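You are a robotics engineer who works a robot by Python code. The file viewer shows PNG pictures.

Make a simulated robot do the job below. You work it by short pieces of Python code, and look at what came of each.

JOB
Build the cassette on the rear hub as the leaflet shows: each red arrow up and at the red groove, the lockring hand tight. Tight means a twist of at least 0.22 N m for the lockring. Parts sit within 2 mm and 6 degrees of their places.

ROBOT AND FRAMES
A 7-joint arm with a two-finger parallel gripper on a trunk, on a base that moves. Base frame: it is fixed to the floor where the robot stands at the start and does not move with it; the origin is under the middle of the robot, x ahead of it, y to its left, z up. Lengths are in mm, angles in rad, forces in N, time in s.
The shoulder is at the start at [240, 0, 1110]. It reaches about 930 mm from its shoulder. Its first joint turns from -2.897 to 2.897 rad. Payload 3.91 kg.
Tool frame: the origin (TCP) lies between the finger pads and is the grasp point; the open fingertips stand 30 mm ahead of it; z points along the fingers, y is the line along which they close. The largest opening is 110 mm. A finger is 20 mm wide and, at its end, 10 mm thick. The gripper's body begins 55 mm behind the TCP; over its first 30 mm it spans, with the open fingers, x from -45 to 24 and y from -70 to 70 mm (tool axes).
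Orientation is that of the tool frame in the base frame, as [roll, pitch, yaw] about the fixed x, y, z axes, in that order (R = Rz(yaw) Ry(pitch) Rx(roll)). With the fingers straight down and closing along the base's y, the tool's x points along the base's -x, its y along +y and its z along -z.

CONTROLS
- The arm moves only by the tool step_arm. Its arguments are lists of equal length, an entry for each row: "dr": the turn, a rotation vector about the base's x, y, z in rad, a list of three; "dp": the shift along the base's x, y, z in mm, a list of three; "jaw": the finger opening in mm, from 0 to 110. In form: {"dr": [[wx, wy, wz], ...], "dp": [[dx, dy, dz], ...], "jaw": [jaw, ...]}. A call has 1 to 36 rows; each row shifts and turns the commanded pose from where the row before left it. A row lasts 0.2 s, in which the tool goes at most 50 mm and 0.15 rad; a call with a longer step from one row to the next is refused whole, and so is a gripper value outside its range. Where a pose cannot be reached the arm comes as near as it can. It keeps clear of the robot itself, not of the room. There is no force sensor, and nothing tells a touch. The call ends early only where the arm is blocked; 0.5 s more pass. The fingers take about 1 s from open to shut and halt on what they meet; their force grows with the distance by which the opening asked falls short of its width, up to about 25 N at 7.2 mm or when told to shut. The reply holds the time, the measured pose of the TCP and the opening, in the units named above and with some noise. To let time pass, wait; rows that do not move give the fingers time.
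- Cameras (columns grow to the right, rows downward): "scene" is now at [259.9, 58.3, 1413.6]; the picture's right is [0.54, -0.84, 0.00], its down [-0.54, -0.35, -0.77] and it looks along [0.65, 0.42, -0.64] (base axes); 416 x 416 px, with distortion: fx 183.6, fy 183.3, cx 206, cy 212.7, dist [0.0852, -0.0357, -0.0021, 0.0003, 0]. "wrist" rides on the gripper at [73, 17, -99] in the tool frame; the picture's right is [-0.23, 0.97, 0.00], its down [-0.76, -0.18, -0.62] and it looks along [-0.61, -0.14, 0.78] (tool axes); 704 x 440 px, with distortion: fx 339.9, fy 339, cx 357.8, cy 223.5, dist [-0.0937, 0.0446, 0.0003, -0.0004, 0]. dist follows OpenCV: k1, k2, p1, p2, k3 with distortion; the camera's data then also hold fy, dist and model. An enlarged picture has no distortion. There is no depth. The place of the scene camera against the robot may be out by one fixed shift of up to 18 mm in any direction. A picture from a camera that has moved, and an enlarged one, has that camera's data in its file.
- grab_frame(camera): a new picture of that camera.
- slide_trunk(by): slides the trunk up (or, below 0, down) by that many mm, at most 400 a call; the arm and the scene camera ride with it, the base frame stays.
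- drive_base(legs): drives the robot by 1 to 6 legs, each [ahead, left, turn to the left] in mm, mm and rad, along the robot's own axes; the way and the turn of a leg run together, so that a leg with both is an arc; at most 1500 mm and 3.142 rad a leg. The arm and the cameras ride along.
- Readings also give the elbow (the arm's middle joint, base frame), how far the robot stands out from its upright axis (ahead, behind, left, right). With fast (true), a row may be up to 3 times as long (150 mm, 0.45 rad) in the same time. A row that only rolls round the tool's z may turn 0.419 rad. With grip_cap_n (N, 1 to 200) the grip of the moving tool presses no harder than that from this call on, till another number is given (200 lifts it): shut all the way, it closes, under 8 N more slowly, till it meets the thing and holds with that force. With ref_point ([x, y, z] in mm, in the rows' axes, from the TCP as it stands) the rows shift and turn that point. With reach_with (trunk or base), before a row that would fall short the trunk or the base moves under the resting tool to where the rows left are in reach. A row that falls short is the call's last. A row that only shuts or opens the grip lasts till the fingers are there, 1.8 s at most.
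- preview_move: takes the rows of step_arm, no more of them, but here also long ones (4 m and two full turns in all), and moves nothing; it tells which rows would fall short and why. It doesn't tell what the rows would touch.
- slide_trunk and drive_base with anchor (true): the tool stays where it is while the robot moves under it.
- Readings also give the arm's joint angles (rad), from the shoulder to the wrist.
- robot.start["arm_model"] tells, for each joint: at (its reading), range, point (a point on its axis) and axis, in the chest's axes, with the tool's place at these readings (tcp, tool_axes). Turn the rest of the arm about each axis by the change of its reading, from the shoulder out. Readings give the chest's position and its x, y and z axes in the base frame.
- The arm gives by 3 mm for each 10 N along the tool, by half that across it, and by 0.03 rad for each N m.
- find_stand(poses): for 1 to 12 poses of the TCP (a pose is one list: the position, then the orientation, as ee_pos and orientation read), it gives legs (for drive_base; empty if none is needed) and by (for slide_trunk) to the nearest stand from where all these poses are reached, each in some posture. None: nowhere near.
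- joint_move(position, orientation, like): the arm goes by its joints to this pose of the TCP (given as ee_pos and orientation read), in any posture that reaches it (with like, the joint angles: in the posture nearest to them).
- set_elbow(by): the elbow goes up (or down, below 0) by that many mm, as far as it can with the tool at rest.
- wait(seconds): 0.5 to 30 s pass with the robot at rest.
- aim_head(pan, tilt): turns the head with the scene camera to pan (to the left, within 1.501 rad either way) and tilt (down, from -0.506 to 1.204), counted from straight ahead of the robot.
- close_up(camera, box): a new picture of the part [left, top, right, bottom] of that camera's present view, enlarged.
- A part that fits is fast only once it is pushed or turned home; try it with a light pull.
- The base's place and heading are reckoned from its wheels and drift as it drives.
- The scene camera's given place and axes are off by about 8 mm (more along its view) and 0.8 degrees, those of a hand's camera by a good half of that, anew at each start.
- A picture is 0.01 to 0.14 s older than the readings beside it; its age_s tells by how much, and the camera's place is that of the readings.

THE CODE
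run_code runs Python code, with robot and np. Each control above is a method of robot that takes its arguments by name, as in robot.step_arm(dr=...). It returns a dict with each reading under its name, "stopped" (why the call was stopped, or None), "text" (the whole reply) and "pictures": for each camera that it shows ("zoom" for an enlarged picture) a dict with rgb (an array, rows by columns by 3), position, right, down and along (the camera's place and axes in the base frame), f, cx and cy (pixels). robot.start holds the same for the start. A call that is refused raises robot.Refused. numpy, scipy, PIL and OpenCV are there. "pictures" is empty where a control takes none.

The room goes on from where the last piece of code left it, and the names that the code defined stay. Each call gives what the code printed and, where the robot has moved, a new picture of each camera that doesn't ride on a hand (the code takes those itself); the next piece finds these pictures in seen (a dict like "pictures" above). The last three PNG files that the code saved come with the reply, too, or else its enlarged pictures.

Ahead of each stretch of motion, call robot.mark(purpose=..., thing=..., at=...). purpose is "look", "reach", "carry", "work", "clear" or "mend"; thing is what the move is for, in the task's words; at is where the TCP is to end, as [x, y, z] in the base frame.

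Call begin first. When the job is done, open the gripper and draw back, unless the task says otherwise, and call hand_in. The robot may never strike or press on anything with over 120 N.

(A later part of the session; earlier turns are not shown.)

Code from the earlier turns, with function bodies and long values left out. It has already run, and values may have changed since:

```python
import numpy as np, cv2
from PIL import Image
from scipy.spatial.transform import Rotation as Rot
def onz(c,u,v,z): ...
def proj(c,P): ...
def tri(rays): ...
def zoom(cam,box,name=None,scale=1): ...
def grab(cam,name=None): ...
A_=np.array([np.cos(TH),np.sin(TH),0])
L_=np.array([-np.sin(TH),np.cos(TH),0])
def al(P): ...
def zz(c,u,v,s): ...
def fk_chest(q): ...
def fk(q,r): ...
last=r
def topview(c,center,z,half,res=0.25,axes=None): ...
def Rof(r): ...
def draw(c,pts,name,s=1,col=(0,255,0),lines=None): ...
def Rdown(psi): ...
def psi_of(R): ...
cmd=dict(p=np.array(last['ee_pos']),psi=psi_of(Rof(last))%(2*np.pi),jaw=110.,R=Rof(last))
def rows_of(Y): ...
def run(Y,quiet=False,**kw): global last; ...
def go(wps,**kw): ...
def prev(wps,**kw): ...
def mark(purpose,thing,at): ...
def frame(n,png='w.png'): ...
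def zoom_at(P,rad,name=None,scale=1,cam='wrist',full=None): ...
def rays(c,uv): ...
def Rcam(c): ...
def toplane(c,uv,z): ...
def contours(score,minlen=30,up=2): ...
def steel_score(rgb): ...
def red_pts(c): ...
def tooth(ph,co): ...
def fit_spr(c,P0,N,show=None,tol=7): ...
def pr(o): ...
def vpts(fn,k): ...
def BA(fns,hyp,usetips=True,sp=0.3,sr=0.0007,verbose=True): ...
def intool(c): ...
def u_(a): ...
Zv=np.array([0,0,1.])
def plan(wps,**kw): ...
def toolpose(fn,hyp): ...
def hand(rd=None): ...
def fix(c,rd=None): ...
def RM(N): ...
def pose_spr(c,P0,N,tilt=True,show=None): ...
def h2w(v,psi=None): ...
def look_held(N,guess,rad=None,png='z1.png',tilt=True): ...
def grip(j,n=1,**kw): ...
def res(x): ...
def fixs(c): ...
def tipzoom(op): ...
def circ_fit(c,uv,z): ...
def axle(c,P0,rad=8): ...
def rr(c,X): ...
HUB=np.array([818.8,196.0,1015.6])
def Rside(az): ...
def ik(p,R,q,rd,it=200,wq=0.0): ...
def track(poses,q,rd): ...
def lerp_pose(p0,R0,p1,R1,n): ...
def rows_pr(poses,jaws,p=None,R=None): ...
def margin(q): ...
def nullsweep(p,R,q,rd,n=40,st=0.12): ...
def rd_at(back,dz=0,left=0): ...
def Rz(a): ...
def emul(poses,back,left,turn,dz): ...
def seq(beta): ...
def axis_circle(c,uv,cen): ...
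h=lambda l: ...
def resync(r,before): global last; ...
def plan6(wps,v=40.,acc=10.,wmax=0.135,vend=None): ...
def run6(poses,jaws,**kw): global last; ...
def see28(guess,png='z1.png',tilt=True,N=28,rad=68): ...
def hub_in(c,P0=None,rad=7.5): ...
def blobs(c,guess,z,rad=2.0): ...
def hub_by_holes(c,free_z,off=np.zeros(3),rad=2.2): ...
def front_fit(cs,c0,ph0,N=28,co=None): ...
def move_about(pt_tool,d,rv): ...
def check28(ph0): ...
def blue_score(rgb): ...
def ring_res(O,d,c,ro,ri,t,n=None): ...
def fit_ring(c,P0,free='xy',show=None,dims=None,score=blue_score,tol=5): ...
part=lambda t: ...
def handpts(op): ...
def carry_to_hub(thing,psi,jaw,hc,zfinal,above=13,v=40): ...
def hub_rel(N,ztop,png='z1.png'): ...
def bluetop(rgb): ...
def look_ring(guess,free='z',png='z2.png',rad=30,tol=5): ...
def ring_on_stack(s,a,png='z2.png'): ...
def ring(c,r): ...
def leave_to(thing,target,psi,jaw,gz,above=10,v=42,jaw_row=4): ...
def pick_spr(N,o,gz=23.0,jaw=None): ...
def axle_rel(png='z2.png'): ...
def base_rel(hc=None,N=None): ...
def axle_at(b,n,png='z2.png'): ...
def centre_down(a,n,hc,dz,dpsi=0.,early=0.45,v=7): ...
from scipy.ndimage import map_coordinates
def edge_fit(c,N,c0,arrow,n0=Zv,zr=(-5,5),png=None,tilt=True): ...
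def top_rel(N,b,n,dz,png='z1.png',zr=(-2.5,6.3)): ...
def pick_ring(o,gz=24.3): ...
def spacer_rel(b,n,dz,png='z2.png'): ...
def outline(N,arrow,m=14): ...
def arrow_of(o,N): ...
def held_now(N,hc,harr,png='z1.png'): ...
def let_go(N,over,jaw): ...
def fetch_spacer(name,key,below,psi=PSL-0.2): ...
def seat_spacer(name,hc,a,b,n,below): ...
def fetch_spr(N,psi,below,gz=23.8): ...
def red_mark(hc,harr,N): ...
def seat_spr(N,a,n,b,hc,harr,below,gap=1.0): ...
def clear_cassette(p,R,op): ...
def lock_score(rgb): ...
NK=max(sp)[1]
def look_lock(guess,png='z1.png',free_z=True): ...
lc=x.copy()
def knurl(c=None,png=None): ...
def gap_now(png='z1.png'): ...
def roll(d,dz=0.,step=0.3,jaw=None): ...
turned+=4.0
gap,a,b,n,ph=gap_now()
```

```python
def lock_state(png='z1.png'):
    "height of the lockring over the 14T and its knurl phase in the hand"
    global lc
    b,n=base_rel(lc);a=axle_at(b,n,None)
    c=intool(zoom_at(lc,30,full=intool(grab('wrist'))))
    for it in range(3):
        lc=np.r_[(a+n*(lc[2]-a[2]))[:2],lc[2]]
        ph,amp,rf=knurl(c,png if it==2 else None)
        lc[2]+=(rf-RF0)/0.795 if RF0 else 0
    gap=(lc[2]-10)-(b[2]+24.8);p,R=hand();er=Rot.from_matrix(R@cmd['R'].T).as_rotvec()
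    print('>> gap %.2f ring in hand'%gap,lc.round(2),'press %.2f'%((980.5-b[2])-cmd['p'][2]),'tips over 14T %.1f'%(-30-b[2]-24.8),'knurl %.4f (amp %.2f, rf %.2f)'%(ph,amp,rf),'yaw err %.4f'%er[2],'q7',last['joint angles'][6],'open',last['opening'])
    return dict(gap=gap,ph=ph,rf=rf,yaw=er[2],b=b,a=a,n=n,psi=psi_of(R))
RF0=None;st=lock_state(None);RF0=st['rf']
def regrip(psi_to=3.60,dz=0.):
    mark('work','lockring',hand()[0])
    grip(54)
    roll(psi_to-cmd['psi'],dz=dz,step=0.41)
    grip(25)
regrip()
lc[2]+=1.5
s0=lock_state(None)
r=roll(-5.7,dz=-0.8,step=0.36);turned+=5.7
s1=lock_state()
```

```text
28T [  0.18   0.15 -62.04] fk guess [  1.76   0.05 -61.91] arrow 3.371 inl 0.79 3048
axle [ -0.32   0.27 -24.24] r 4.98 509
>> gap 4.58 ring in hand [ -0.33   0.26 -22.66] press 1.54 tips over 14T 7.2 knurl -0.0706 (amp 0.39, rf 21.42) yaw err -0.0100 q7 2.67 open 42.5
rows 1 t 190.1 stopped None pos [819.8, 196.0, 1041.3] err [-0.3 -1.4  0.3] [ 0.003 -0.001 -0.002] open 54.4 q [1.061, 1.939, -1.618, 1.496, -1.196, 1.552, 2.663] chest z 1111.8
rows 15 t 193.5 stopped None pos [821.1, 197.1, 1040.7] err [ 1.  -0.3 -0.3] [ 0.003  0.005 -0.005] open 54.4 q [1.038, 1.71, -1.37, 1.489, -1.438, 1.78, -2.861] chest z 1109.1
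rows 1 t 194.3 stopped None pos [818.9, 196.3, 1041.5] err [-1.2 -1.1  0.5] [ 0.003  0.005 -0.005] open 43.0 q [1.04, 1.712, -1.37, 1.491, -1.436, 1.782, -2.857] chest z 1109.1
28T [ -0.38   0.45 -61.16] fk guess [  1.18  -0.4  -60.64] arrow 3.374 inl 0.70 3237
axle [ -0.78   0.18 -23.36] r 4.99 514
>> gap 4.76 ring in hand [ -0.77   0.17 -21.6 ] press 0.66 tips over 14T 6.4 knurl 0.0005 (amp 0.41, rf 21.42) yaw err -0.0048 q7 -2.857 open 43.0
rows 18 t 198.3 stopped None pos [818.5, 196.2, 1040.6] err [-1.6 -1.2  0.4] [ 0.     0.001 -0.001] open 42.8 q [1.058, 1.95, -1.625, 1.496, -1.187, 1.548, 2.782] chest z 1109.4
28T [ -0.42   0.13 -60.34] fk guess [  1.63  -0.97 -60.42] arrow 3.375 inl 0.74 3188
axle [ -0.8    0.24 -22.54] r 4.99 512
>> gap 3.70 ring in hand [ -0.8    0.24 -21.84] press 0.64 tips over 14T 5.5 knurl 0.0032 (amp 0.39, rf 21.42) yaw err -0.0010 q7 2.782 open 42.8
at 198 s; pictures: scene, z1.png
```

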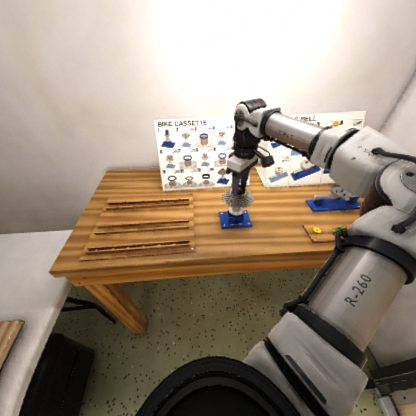

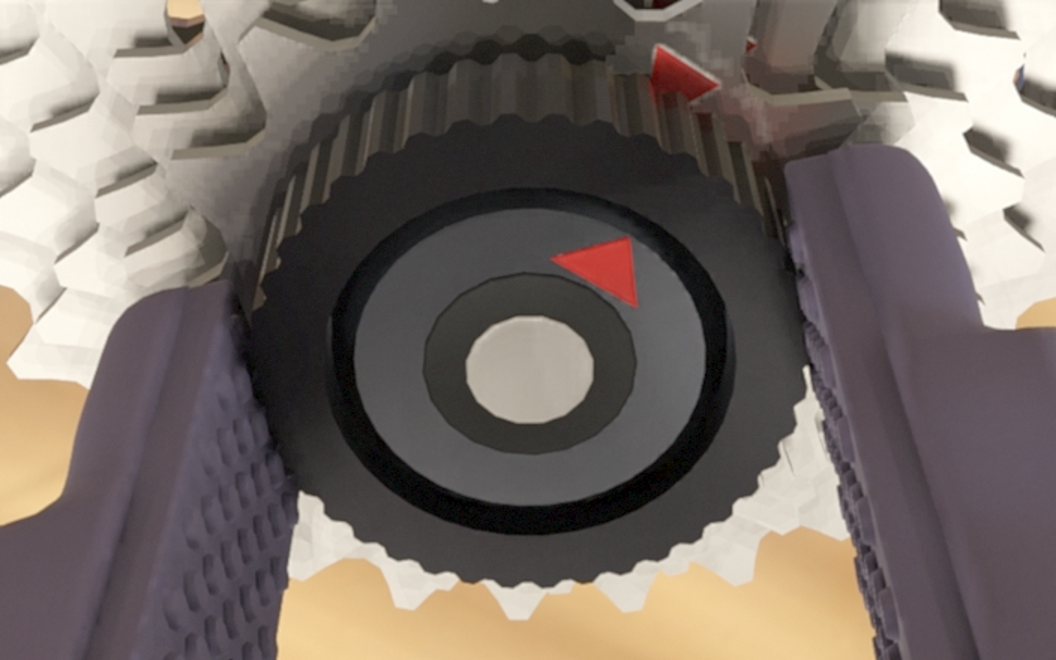

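```python
wrapk=lambda d:(d+np.pi/NK)%(2*np.pi/NK)-np.pi/NK
for i in range(2):
    regrip()
    s0=lock_state(None)
    r=roll(-5.7,dz=-0.75,step=0.36);turned+=5.7
    s1=lock_state()
    print('stroke: sank %.2f, slip %.4f'%(s0['gap']-s1['gap'],wrapk(s1['ph']-s0['ph'])))
    if abs(wrapk(s1['ph']-s0['ph']))>0.015 or s0['gap']-s1['gap']<0.65: break
```

```text
rows 1 t 199.0 stopped None pos [818.5, 196.1, 1040.6] err [-1.6 -1.3  0.4] [ 0.     0.001 -0.001] open 54.0 q [1.058, 1.95, -1.627, 1.496, -1.187, 1.548, 2.782] chest z 1109.4
rows 16 t 202.7 stopped None pos [819.2, 196.5, 1040.1] err [-0.9 -0.9 -0.1] [0.002 0.003 0.   ] open 54.0 q [1.04, 1.705, -1.367, 1.492, -1.447, 1.784, -2.861] chest z 1109.6
rows 1 t 203.4 stopped None pos [820.9, 197.1, 1039.7] err [ 0.8 -0.3 -0.5] [0.004 0.004 0.   ] open 42.8 q [1.038, 1.705, -1.367, 1.491, -1.445, 1.784, -2.861] chest z 1109.6
28T [  0.2    0.43 -59.71] fk guess [  2.13  -0.44 -59.29] arrow 3.375 inl 0.72 3189
axle [ -0.22   0.2  -21.91] r 5.00 514
>> gap 3.77 ring in hand [ -0.22   0.2  -21.14] press 0.01 tips over 14T 4.9 knurl -0.0429 (amp 0.37, rf 21.42) yaw err 0.0002 q7 -2.861 open 42.8
rows 18 t 207.4 stopped None pos [819.4, 197.4, 1040.6] err [-0.7 -0.   1.2] [-0.     0.005 -0.002] open 42.8 q [1.058, 1.941, -1.627, 1.496, -1.194, 1.548, 2.786] chest z 1111.8
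28T [  0.1    0.19 -58.77] fk guess [  0.73  -0.89 -58.38] arrow 3.374 inl 0.73 3341
axle [ -0.26   0.21 -20.97] r 4.99 511
>> gap 2.76 ring in hand [ -0.26   0.21 -21.21] press -0.18 tips over 14T 4.0 knurl -0.0394 (amp 0.35, rf 21.42) yaw err -0.0020 q7 2.786 open 42.8
stroke: sank 1.01, slip 0.0035
rows 1 t 208.4 stopped None pos [819.5, 196.9, 1041.0] err [-0.6 -0.5  1.6] [ 0.     0.004 -0.002] open 54.0 q [1.058, 1.941, -1.627, 1.494, -1.194, 1.55, 2.786] chest z 1111.8
rows 16 t 212.0 stopped None pos [820.1, 196.7, 1039.2] err [ 0.  -0.7 -0.2] [ 0.002 -0.    -0.006] open 54.0 q [1.04, 1.705, -1.367, 1.492, -1.445, 1.782, -2.855] chest z 1108.2
rows 1 t 212.7 stopped None pos [819.9, 197.1, 1039.1] err [-0.2 -0.3 -0.3] [ 0.004  0.001 -0.006] open 42.9 q [1.04, 1.705, -1.367, 1.492, -1.445, 1.782, -2.855] chest z 1108.2
28T [  0.2    0.46 -58.76] fk guess [  1.08   0.39 -57.84] arrow 3.373 inl 0.69 3394
axle [ -0.29   0.2  -20.96] r 4.99 514
>> gap 2.73 ring in hand [ -0.29   0.2  -21.23] press -0.19 tips over 14T 4.0 knurl 0.0736 (amp 0.36, rf 21.42) yaw err -0.0058 q7 -2.855 open 42.9
rows 18 t 216.7 stopped None pos [819.7, 197.1, 1038.0] err [-0.4 -0.3 -0.7] [ 0.004  0.002 -0.007] open 42.8 q [1.059, 1.939, -1.625, 1.499, -1.196, 1.545, 2.789] chest z 1112.0
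28T [  0.11   0.15 -57.91] fk guess [  0.78  -1.08 -58.25] arrow 3.372 inl 0.75 3237
axle [ -0.39   0.23 -20.12] r 4.99 513
>> gap 1.75 ring in hand [ -0.39   0.23 -21.36] press -0.29 tips over 14T 3.1 knurl 0.0773 (amp 0.37, rf 21.42) yaw err -0.0070 q7 2.789 open 42.8
stroke: sank 0.98, slip 0.0037
at 217 s; pictures: scene, z1.png
```

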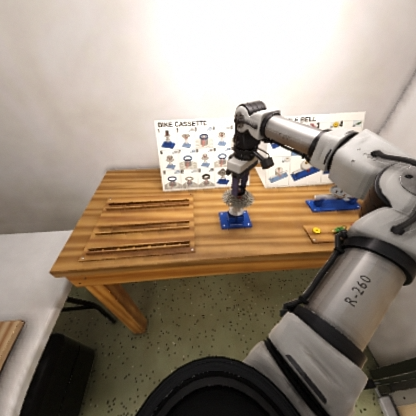

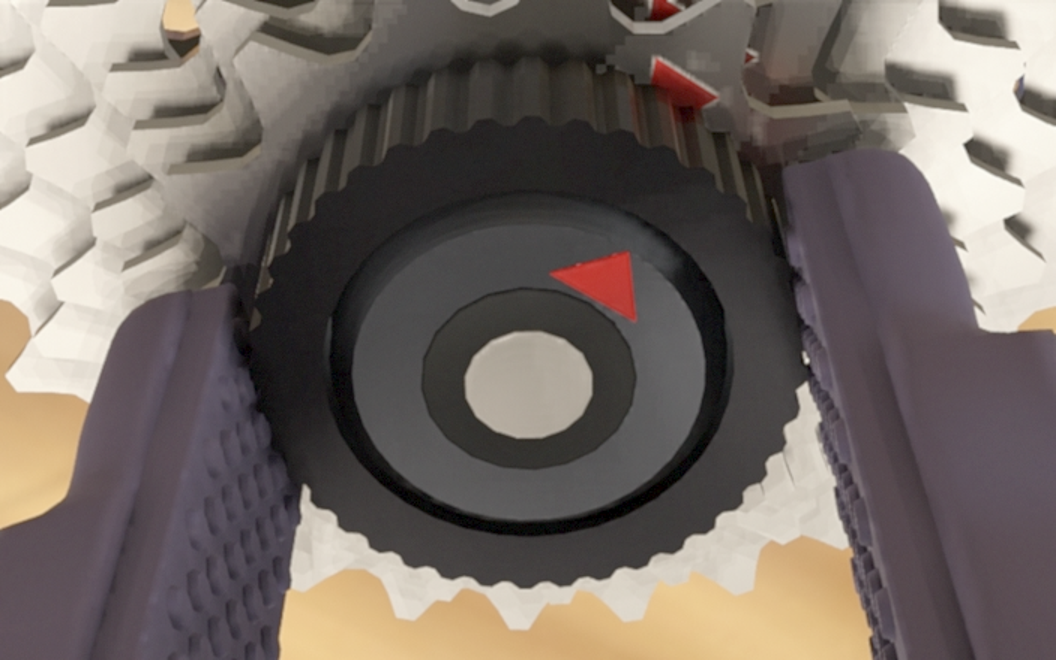

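```python
regrip()
s0=lock_state(None)
r=roll(-5.7,dz=-0.7,step=0.36);turned+=5.7
s1=lock_state()
print('stroke: sank %.2f, slip %.4f'%(s0['gap']-s1['gap'],wrapk(s1['ph']-s0['ph'])),turned)
```

```text
rows 1 t 217.5 stopped None pos [819.9, 196.9, 1039.0] err [-0.2 -0.5  0.3] [ 0.004  0.002 -0.009] open 53.7 q [1.059, 1.939, -1.625, 1.499, -1.196, 1.545, 2.789] chest z 1112.0
rows 16 t 221.1 stopped None pos [819.4, 197.0, 1038.1] err [-0.7 -0.4 -0.6] [ 0.004  0.001 -0.003] open 53.7 q [1.042, 1.693, -1.365, 1.499, -1.454, 1.78, -2.857] chest z 1112.0
rows 1 t 221.6 stopped None pos [819.3, 197.4, 1038.2] err [-0.8 -0.  -0.5] [ 0.002  0.001 -0.008] open 42.1 q [1.04, 1.695, -1.368, 1.501, -1.457, 1.78, -2.85] chest z 1112.0
28T [  0.19   0.31 -58.58] fk guess [  1.11   1.5  -56.87] arrow 3.373 inl 0.72 3242
axle [ -0.31   0.22 -20.78] r 4.99 516
>> gap 1.79 ring in hand [ -0.31   0.23 -22.  ] press 0.38 tips over 14T 3.8 knurl 0.0350 (amp 0.35, rf 21.42) yaw err -0.0078 q7 -2.85 open 42.1
rows 18 t 225.6 stopped None pos [818.9, 197.6, 1038.9] err [-1.2  0.2  0.9] [-0.001 -0.     0.001] open 43.0 q [1.058, 1.934, -1.623, 1.501, -1.204, 1.548, 2.786] chest z 1111.9
28T [  0.06   0.11 -58.01] fk guess [  1.52   0.45 -56.65] arrow 3.372 inl 0.72 3437
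axle [ -0.33   0.25 -20.21] r 4.99 513
>> gap 1.27 ring in hand [ -0.33   0.25 -21.94] press 0.51 tips over 14T 3.2 knurl -0.0138 (amp 0.34, rf 21.42) yaw err 0.0010 q7 2.786 open 43.0
stroke: sank 0.52, slip -0.0488 28.299999999999997
at 226 s; pictures: scene, z1.png
```

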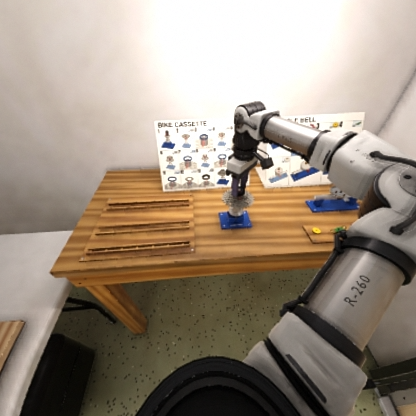

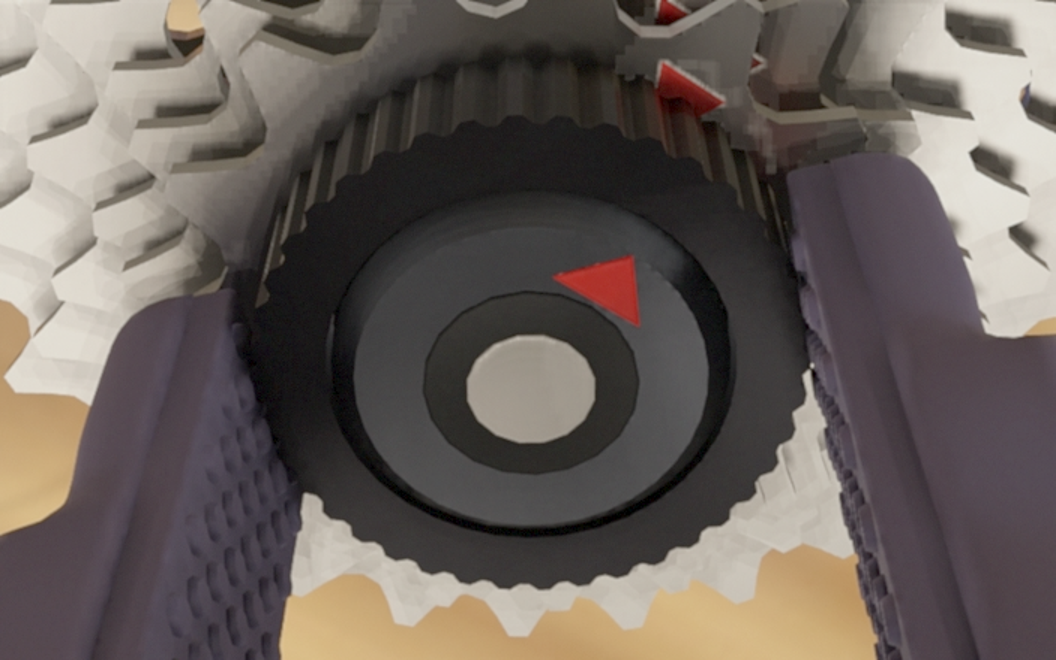

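```python
mark('work','lockring',hand()[0])
rec=[(0,s1['yaw'],s1['ph'])];tot=0
for i in range(2):
    r=roll(-0.015);tot+=0.015
    s=lock_state(None);rec.append((tot,s['yaw'],s['ph']))
for t,y,p_ in rec: print('asked %.3f  hand lags %.4f  -> %.2f N m; ring slid in hand %.4f'%(t,y,(y+0.001)/0.03,wrapk(p_-s1['ph'])))
full=intool(grab('wrist'));z=zoom_at(lc+[18,0,-8],12,full=full);c=intool(z)
im=dict(c,rgb=(255*(c['rgb']/255.)**0.55).astype(np.uint8))
b=s['b'];n=s['n']
draw(im,np.vstack([ring(np.r_[lc[:2],b[2]+24.8],21.75),ring(lc,21.75)]),'z1.png',2)
```

```text
rows 1 t 226.0 stopped None pos [818.7, 197.3, 1038.9] err [-1.4 -0.1  0.9] [0.001 0.001 0.001] open 42.9 q [1.058, 1.934, -1.623, 1.501, -1.203, 1.548, 2.8] chest z 1111.8
28T [ -0.21   0.09 -58.01] fk guess [  1.44   0.8  -56.61] arrow 3.371 inl 0.72 3372
axle [ -0.61   0.24 -20.21] r 4.99 516
>> gap 1.27 ring in hand [ -0.61   0.24 -21.94] press 0.51 tips over 14T 3.2 knurl -0.0002 (amp 0.34, rf 21.42) yaw err 0.0010 q7 2.8 open 42.9
rows 1 t 226.4 stopped None pos [818.6, 197.1, 1038.9] err [-1.5 -0.3  0.9] [0.001 0.002 0.005] open 42.9 q [1.059, 1.936, -1.625, 1.501, -1.203, 1.546, 2.81] chest z 1111.8
28T [ -0.47   0.12 -58.01] fk guess [  0.82   0.15 -56.68] arrow 3.374 inl 0.72 3333
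axle [ -0.89   0.24 -20.21] r 4.99 515
>> gap 1.23 ring in hand [ -0.89   0.24 -21.98] press 0.51 tips over 14T 3.2 knurl 0.0128 (amp 0.33, rf 21.42) yaw err 0.0050 q7 2.81 open 42.9
asked 0.000  hand lags 0.0010  -> 0.07 N m; ring slid in hand 0.0000
asked 0.015  hand lags 0.0010  -> 0.07 N m; ring slid in hand 0.0136
asked 0.030  hand lags 0.0050  -> 0.20 N m; ring slid in hand 0.0266
at 226 s; pictures: scene, z1.png
```

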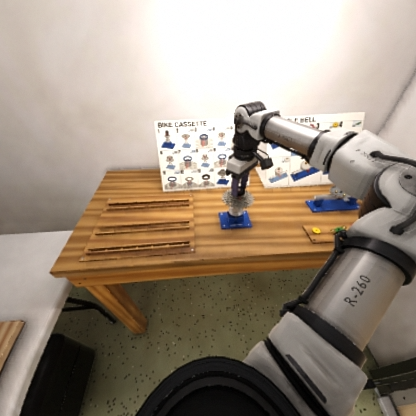

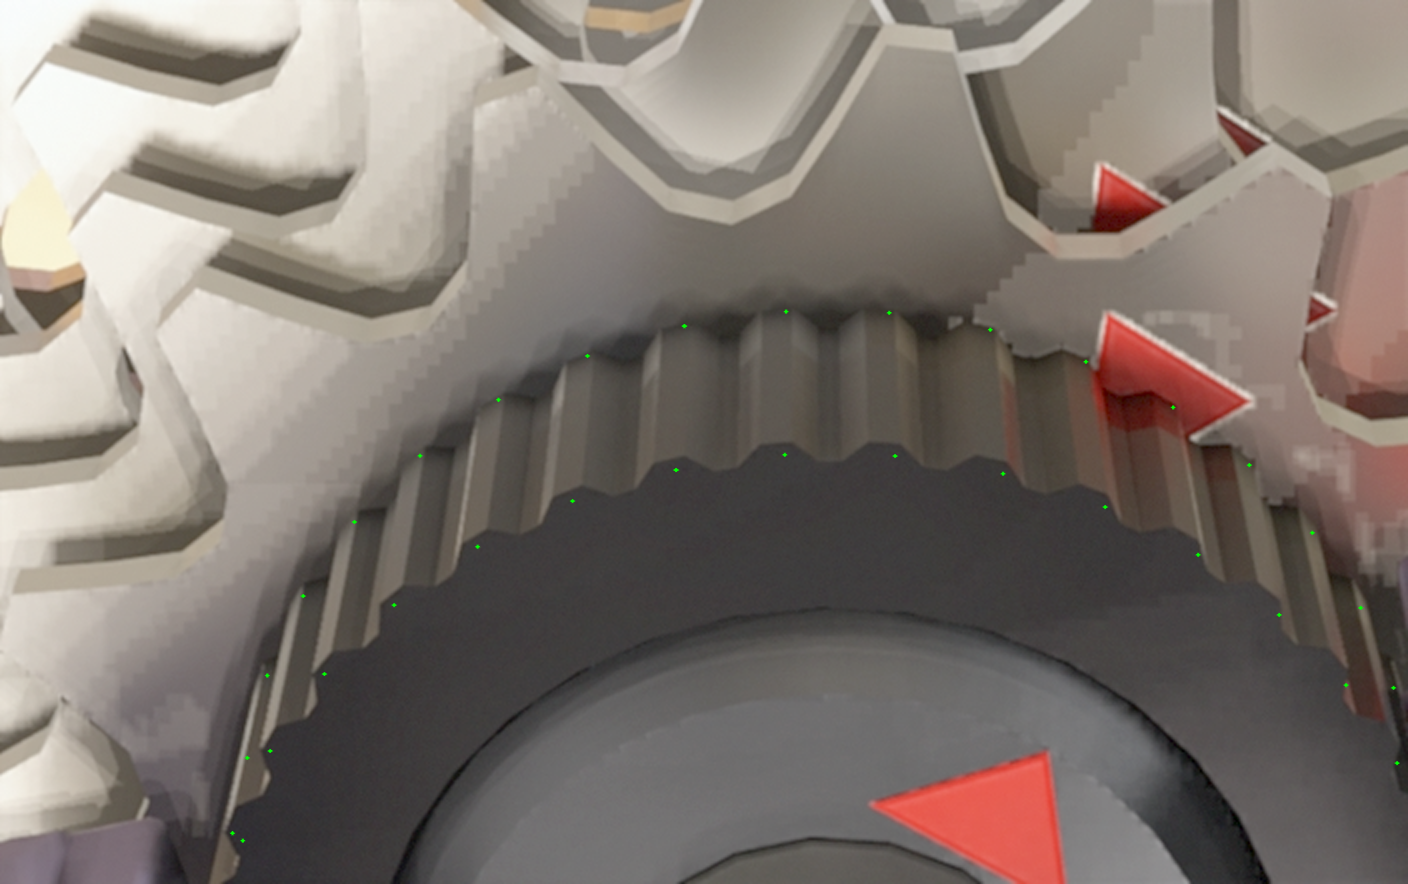

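```python
import io,contextlib
def probe(d):
    with contextlib.redirect_stdout(io.StringIO()):
        r=roll(d);s=lock_state(None)
    ringw=wrapk(s['ph']+s['psi'])
    print('psi cmd %.3f lag %.4f (%.2f N m) ring angle in room %.4f centre in hand'%(cmd['psi'],s['yaw'],(s['yaw']+0.0015)/0.03,ringw),lc.round(2),'open',r['opening'],'q7',r['joint angles'][6],'t',r['t'])
    return s
print('start ring angle %.4f'%wrapk(s1['ph']+s1['psi']),'%.4f'%wrapk(s['ph']+s['psi']))
for i in range(5): s=probe(-0.03)
```

```text
start ring angle -0.0708 -0.0702
psi cmd -2.160 lag 0.0030 (0.15 N m) ring angle in room -0.0733 centre in hand [ -1.02   0.25 -21.94] open 42.9 q7 2.84 t 226.8
psi cmd -2.190 lag 0.0030 (0.15 N m) ring angle in room -0.0746 centre in hand [ -0.57   0.22 -21.93] open 43.0 q7 2.869 t 227.4
psi cmd -2.220 lag 0.0020 (0.12 N m) ring angle in room 0.0768 centre in hand [ -0.33   0.24 -21.93] open 43.0 q7 2.896 t 227.9
psi cmd -2.250 lag 0.0010 (0.08 N m) ring angle in room -0.0779 centre in hand [ -0.36   0.22 -22.06] open 42.9 q7 2.93 t 228.3
psi cmd -2.280 lag -0.0010 (0.02 N m) ring angle in room 0.0775 centre in hand [ -0.6    0.21 -22.  ] open 42.8 q7 2.96 t 228.8
at 229 s; pictures: scene, 803_zoom.png, 805_zoom.png, 807_zoom.png
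```

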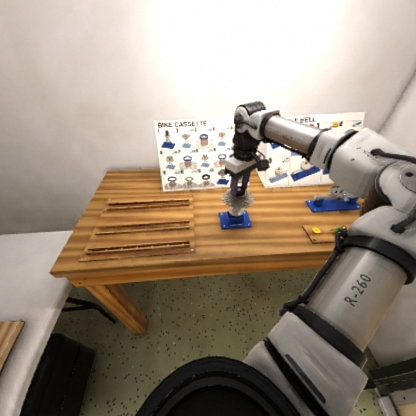

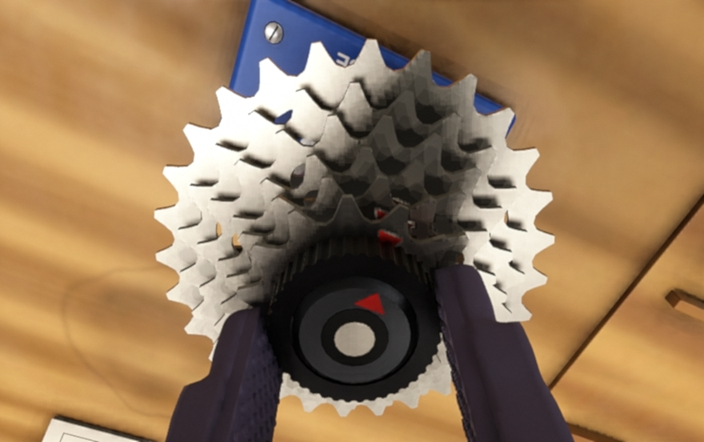

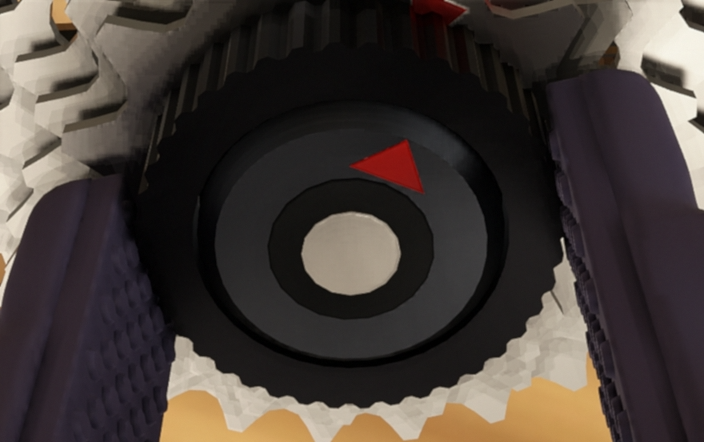

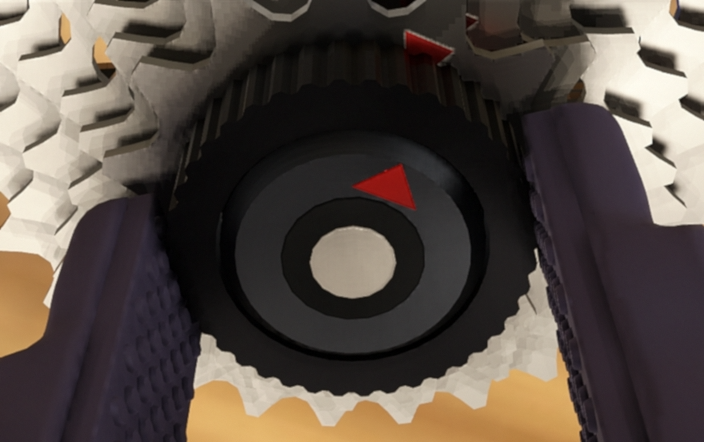

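```python
mark('work','lockring',hand()[0])
b0=s['b'][2];z0=cmd['p'][2];press0=(980.5-b0)-z0
def pull(dz):
    with contextlib.redirect_stdout(io.StringIO()):
        r=run(np.array([[*cmd['p'][:2],cmd['p'][2]+dz*t,cmd['psi'],25] for t in(0.5,1)]));s=lock_state('z1.png')
    up=cmd['p'][2]-z0;rose=b0-s['b'][2]
    print('asked up %.1f, hand rose %.2f, give %.2f mm = %.1f N; gap %.2f ring z in hand %.2f yaw %.4f'%(up,rose,up-rose-press0,(up-rose-press0)/0.3,s['gap'],lc[2],s['yaw']),r['ee_pos'])
    return s,rose
s,rose=pull(3.0)
if rose<0.8: s,rose=pull(2.5)
```

```text
asked up 3.0, hand rose 0.02, give 2.45 mm = 8.2 N; gap 1.26 ring z in hand -22.00 yaw -0.0030 [819.0, 195.7, 1038.0]
asked up 5.5, hand rose 0.08, give 4.89 mm = 16.3 N; gap 1.29 ring z in hand -22.02 yaw -0.0040 [819.0, 195.7, 1038.0]
at 230 s; pictures: scene, z1.png
```

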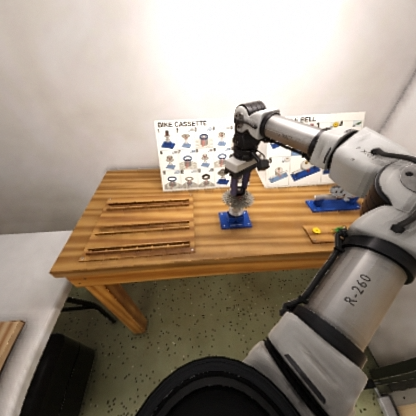

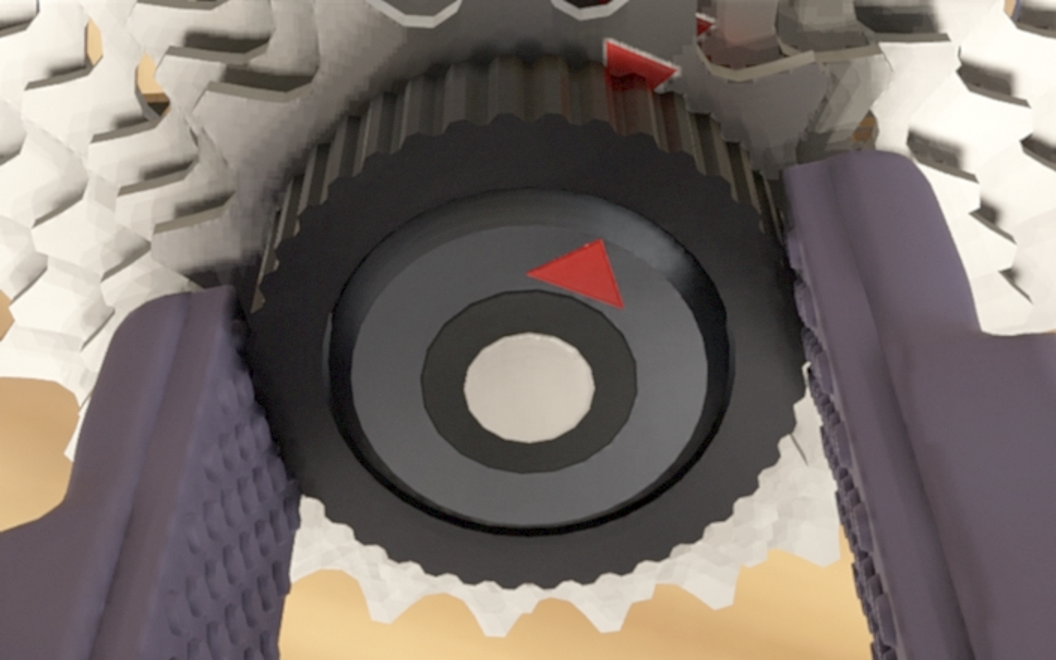

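```python
print('ring angle in room %.4f'%wrapk(s['ph']+s['psi']))
T=cmd['p']+Zv*85-45*L_-25*A_
mark('clear','lockring',T)
r=grip(62)
s=lock_state(None);print('after letting go: ring angle %.4f, yaw err %.4f'%(wrapk(s['ph']+s['psi']),s['yaw']))
p0=cmd['p'].copy()
r=go([(p0+Zv*28,cmd['psi']+0.1,62),(T,cmd['psi']+0.6,62)],v=30,acc=10)
zf=zoom_at(HUB-Zv*25,66,'z1.png',2.5,cam='scene',full=fixs(grab('scene')))
f=frame('end')
```

```text
ring angle in room -0.0748
rows 1 t 230.7 stopped None pos [820.0, 198.4, 1042.8] err [-0.1  1.  -0.7] [ 0.003 -0.002 -0.007] open 61.7 q [1.058, 1.957, -1.635, 1.494, -1.182, 1.538, 2.962] chest z 1112.6
28T [  1.13  -0.67 -63.13] fk guess [  1.61  -0.89 -62.92] arrow 3.372 inl 0.75 3030
axle [  0.53  -0.57 -25.33] r 4.97 510
>> gap 10.62 ring in hand [  0.52  -0.58 -17.72] press 0.13 tips over 14T 8.3 knurl 0.0246 (amp 0.31, rf 22.54) yaw err -0.0070 q7 2.962 open 61.7
after letting go: ring angle -0.0633, yaw err -0.0070
rows 7 t 232.7 stopped None pos [806.0, 145.8, 1127.5] err [-0.7 -1.9 -1. ] [ 0.004  0.002 -0.009] open 61.7 q [1.147, 1.997, -1.47, 1.412, -1.157, 1.728, 2.271] chest z 1111.0
at 233 s; pictures: scene, z1.png, w.png
```

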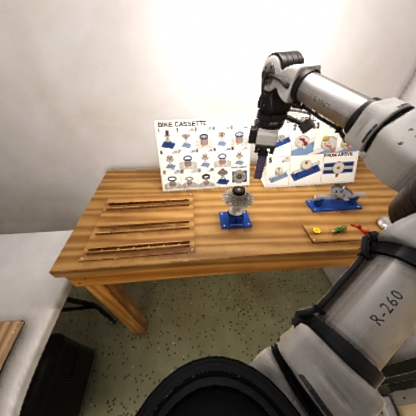

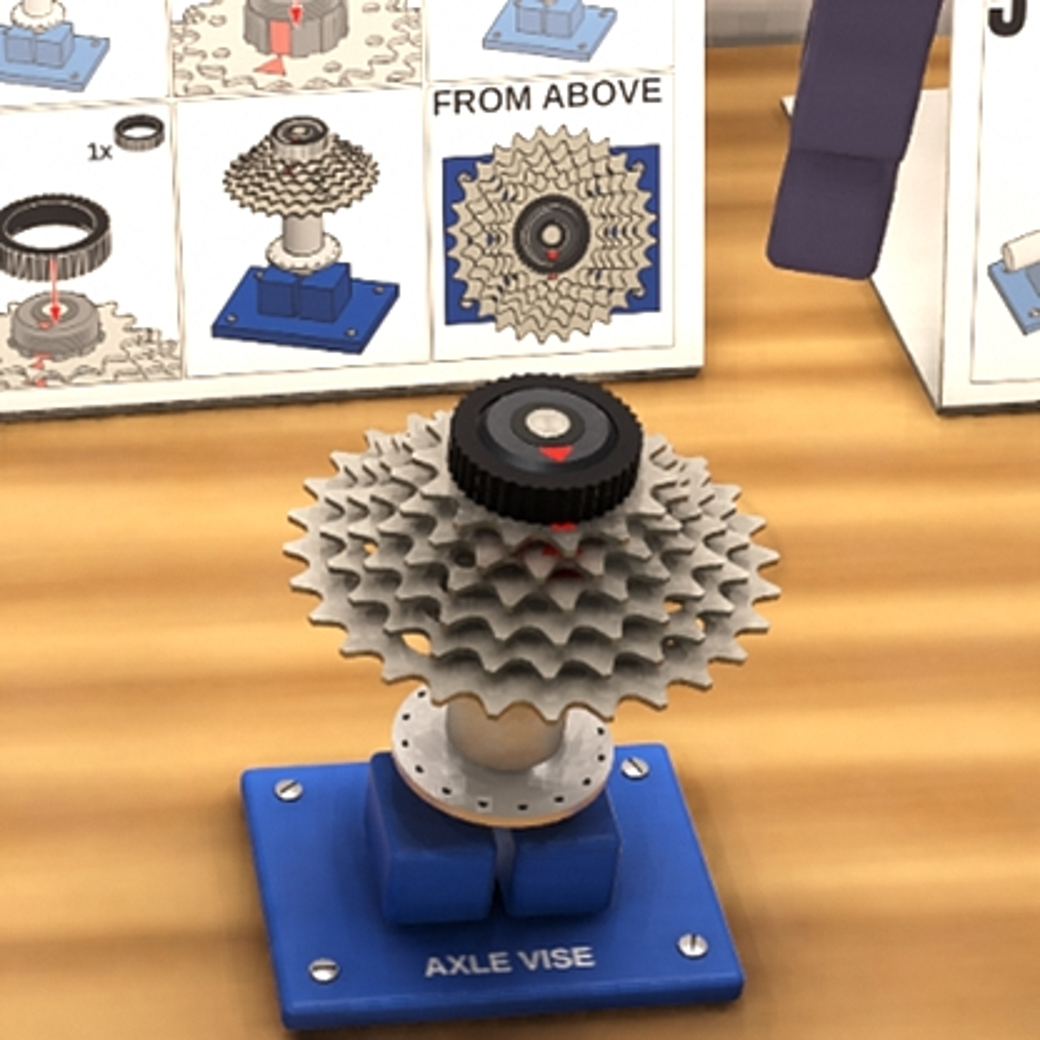

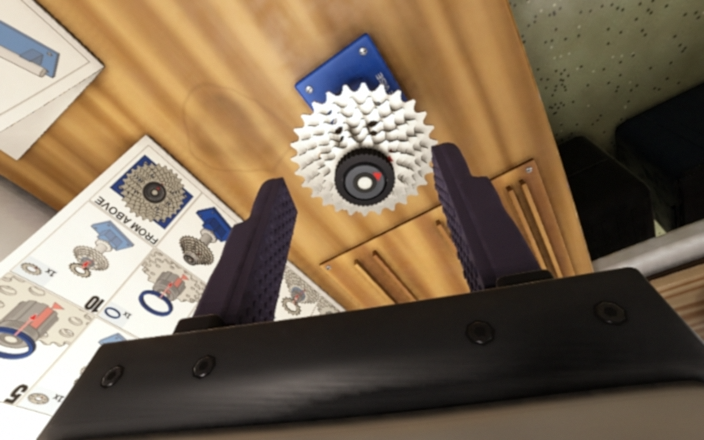

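Request:
hand_in()

```text
Handed in.
```

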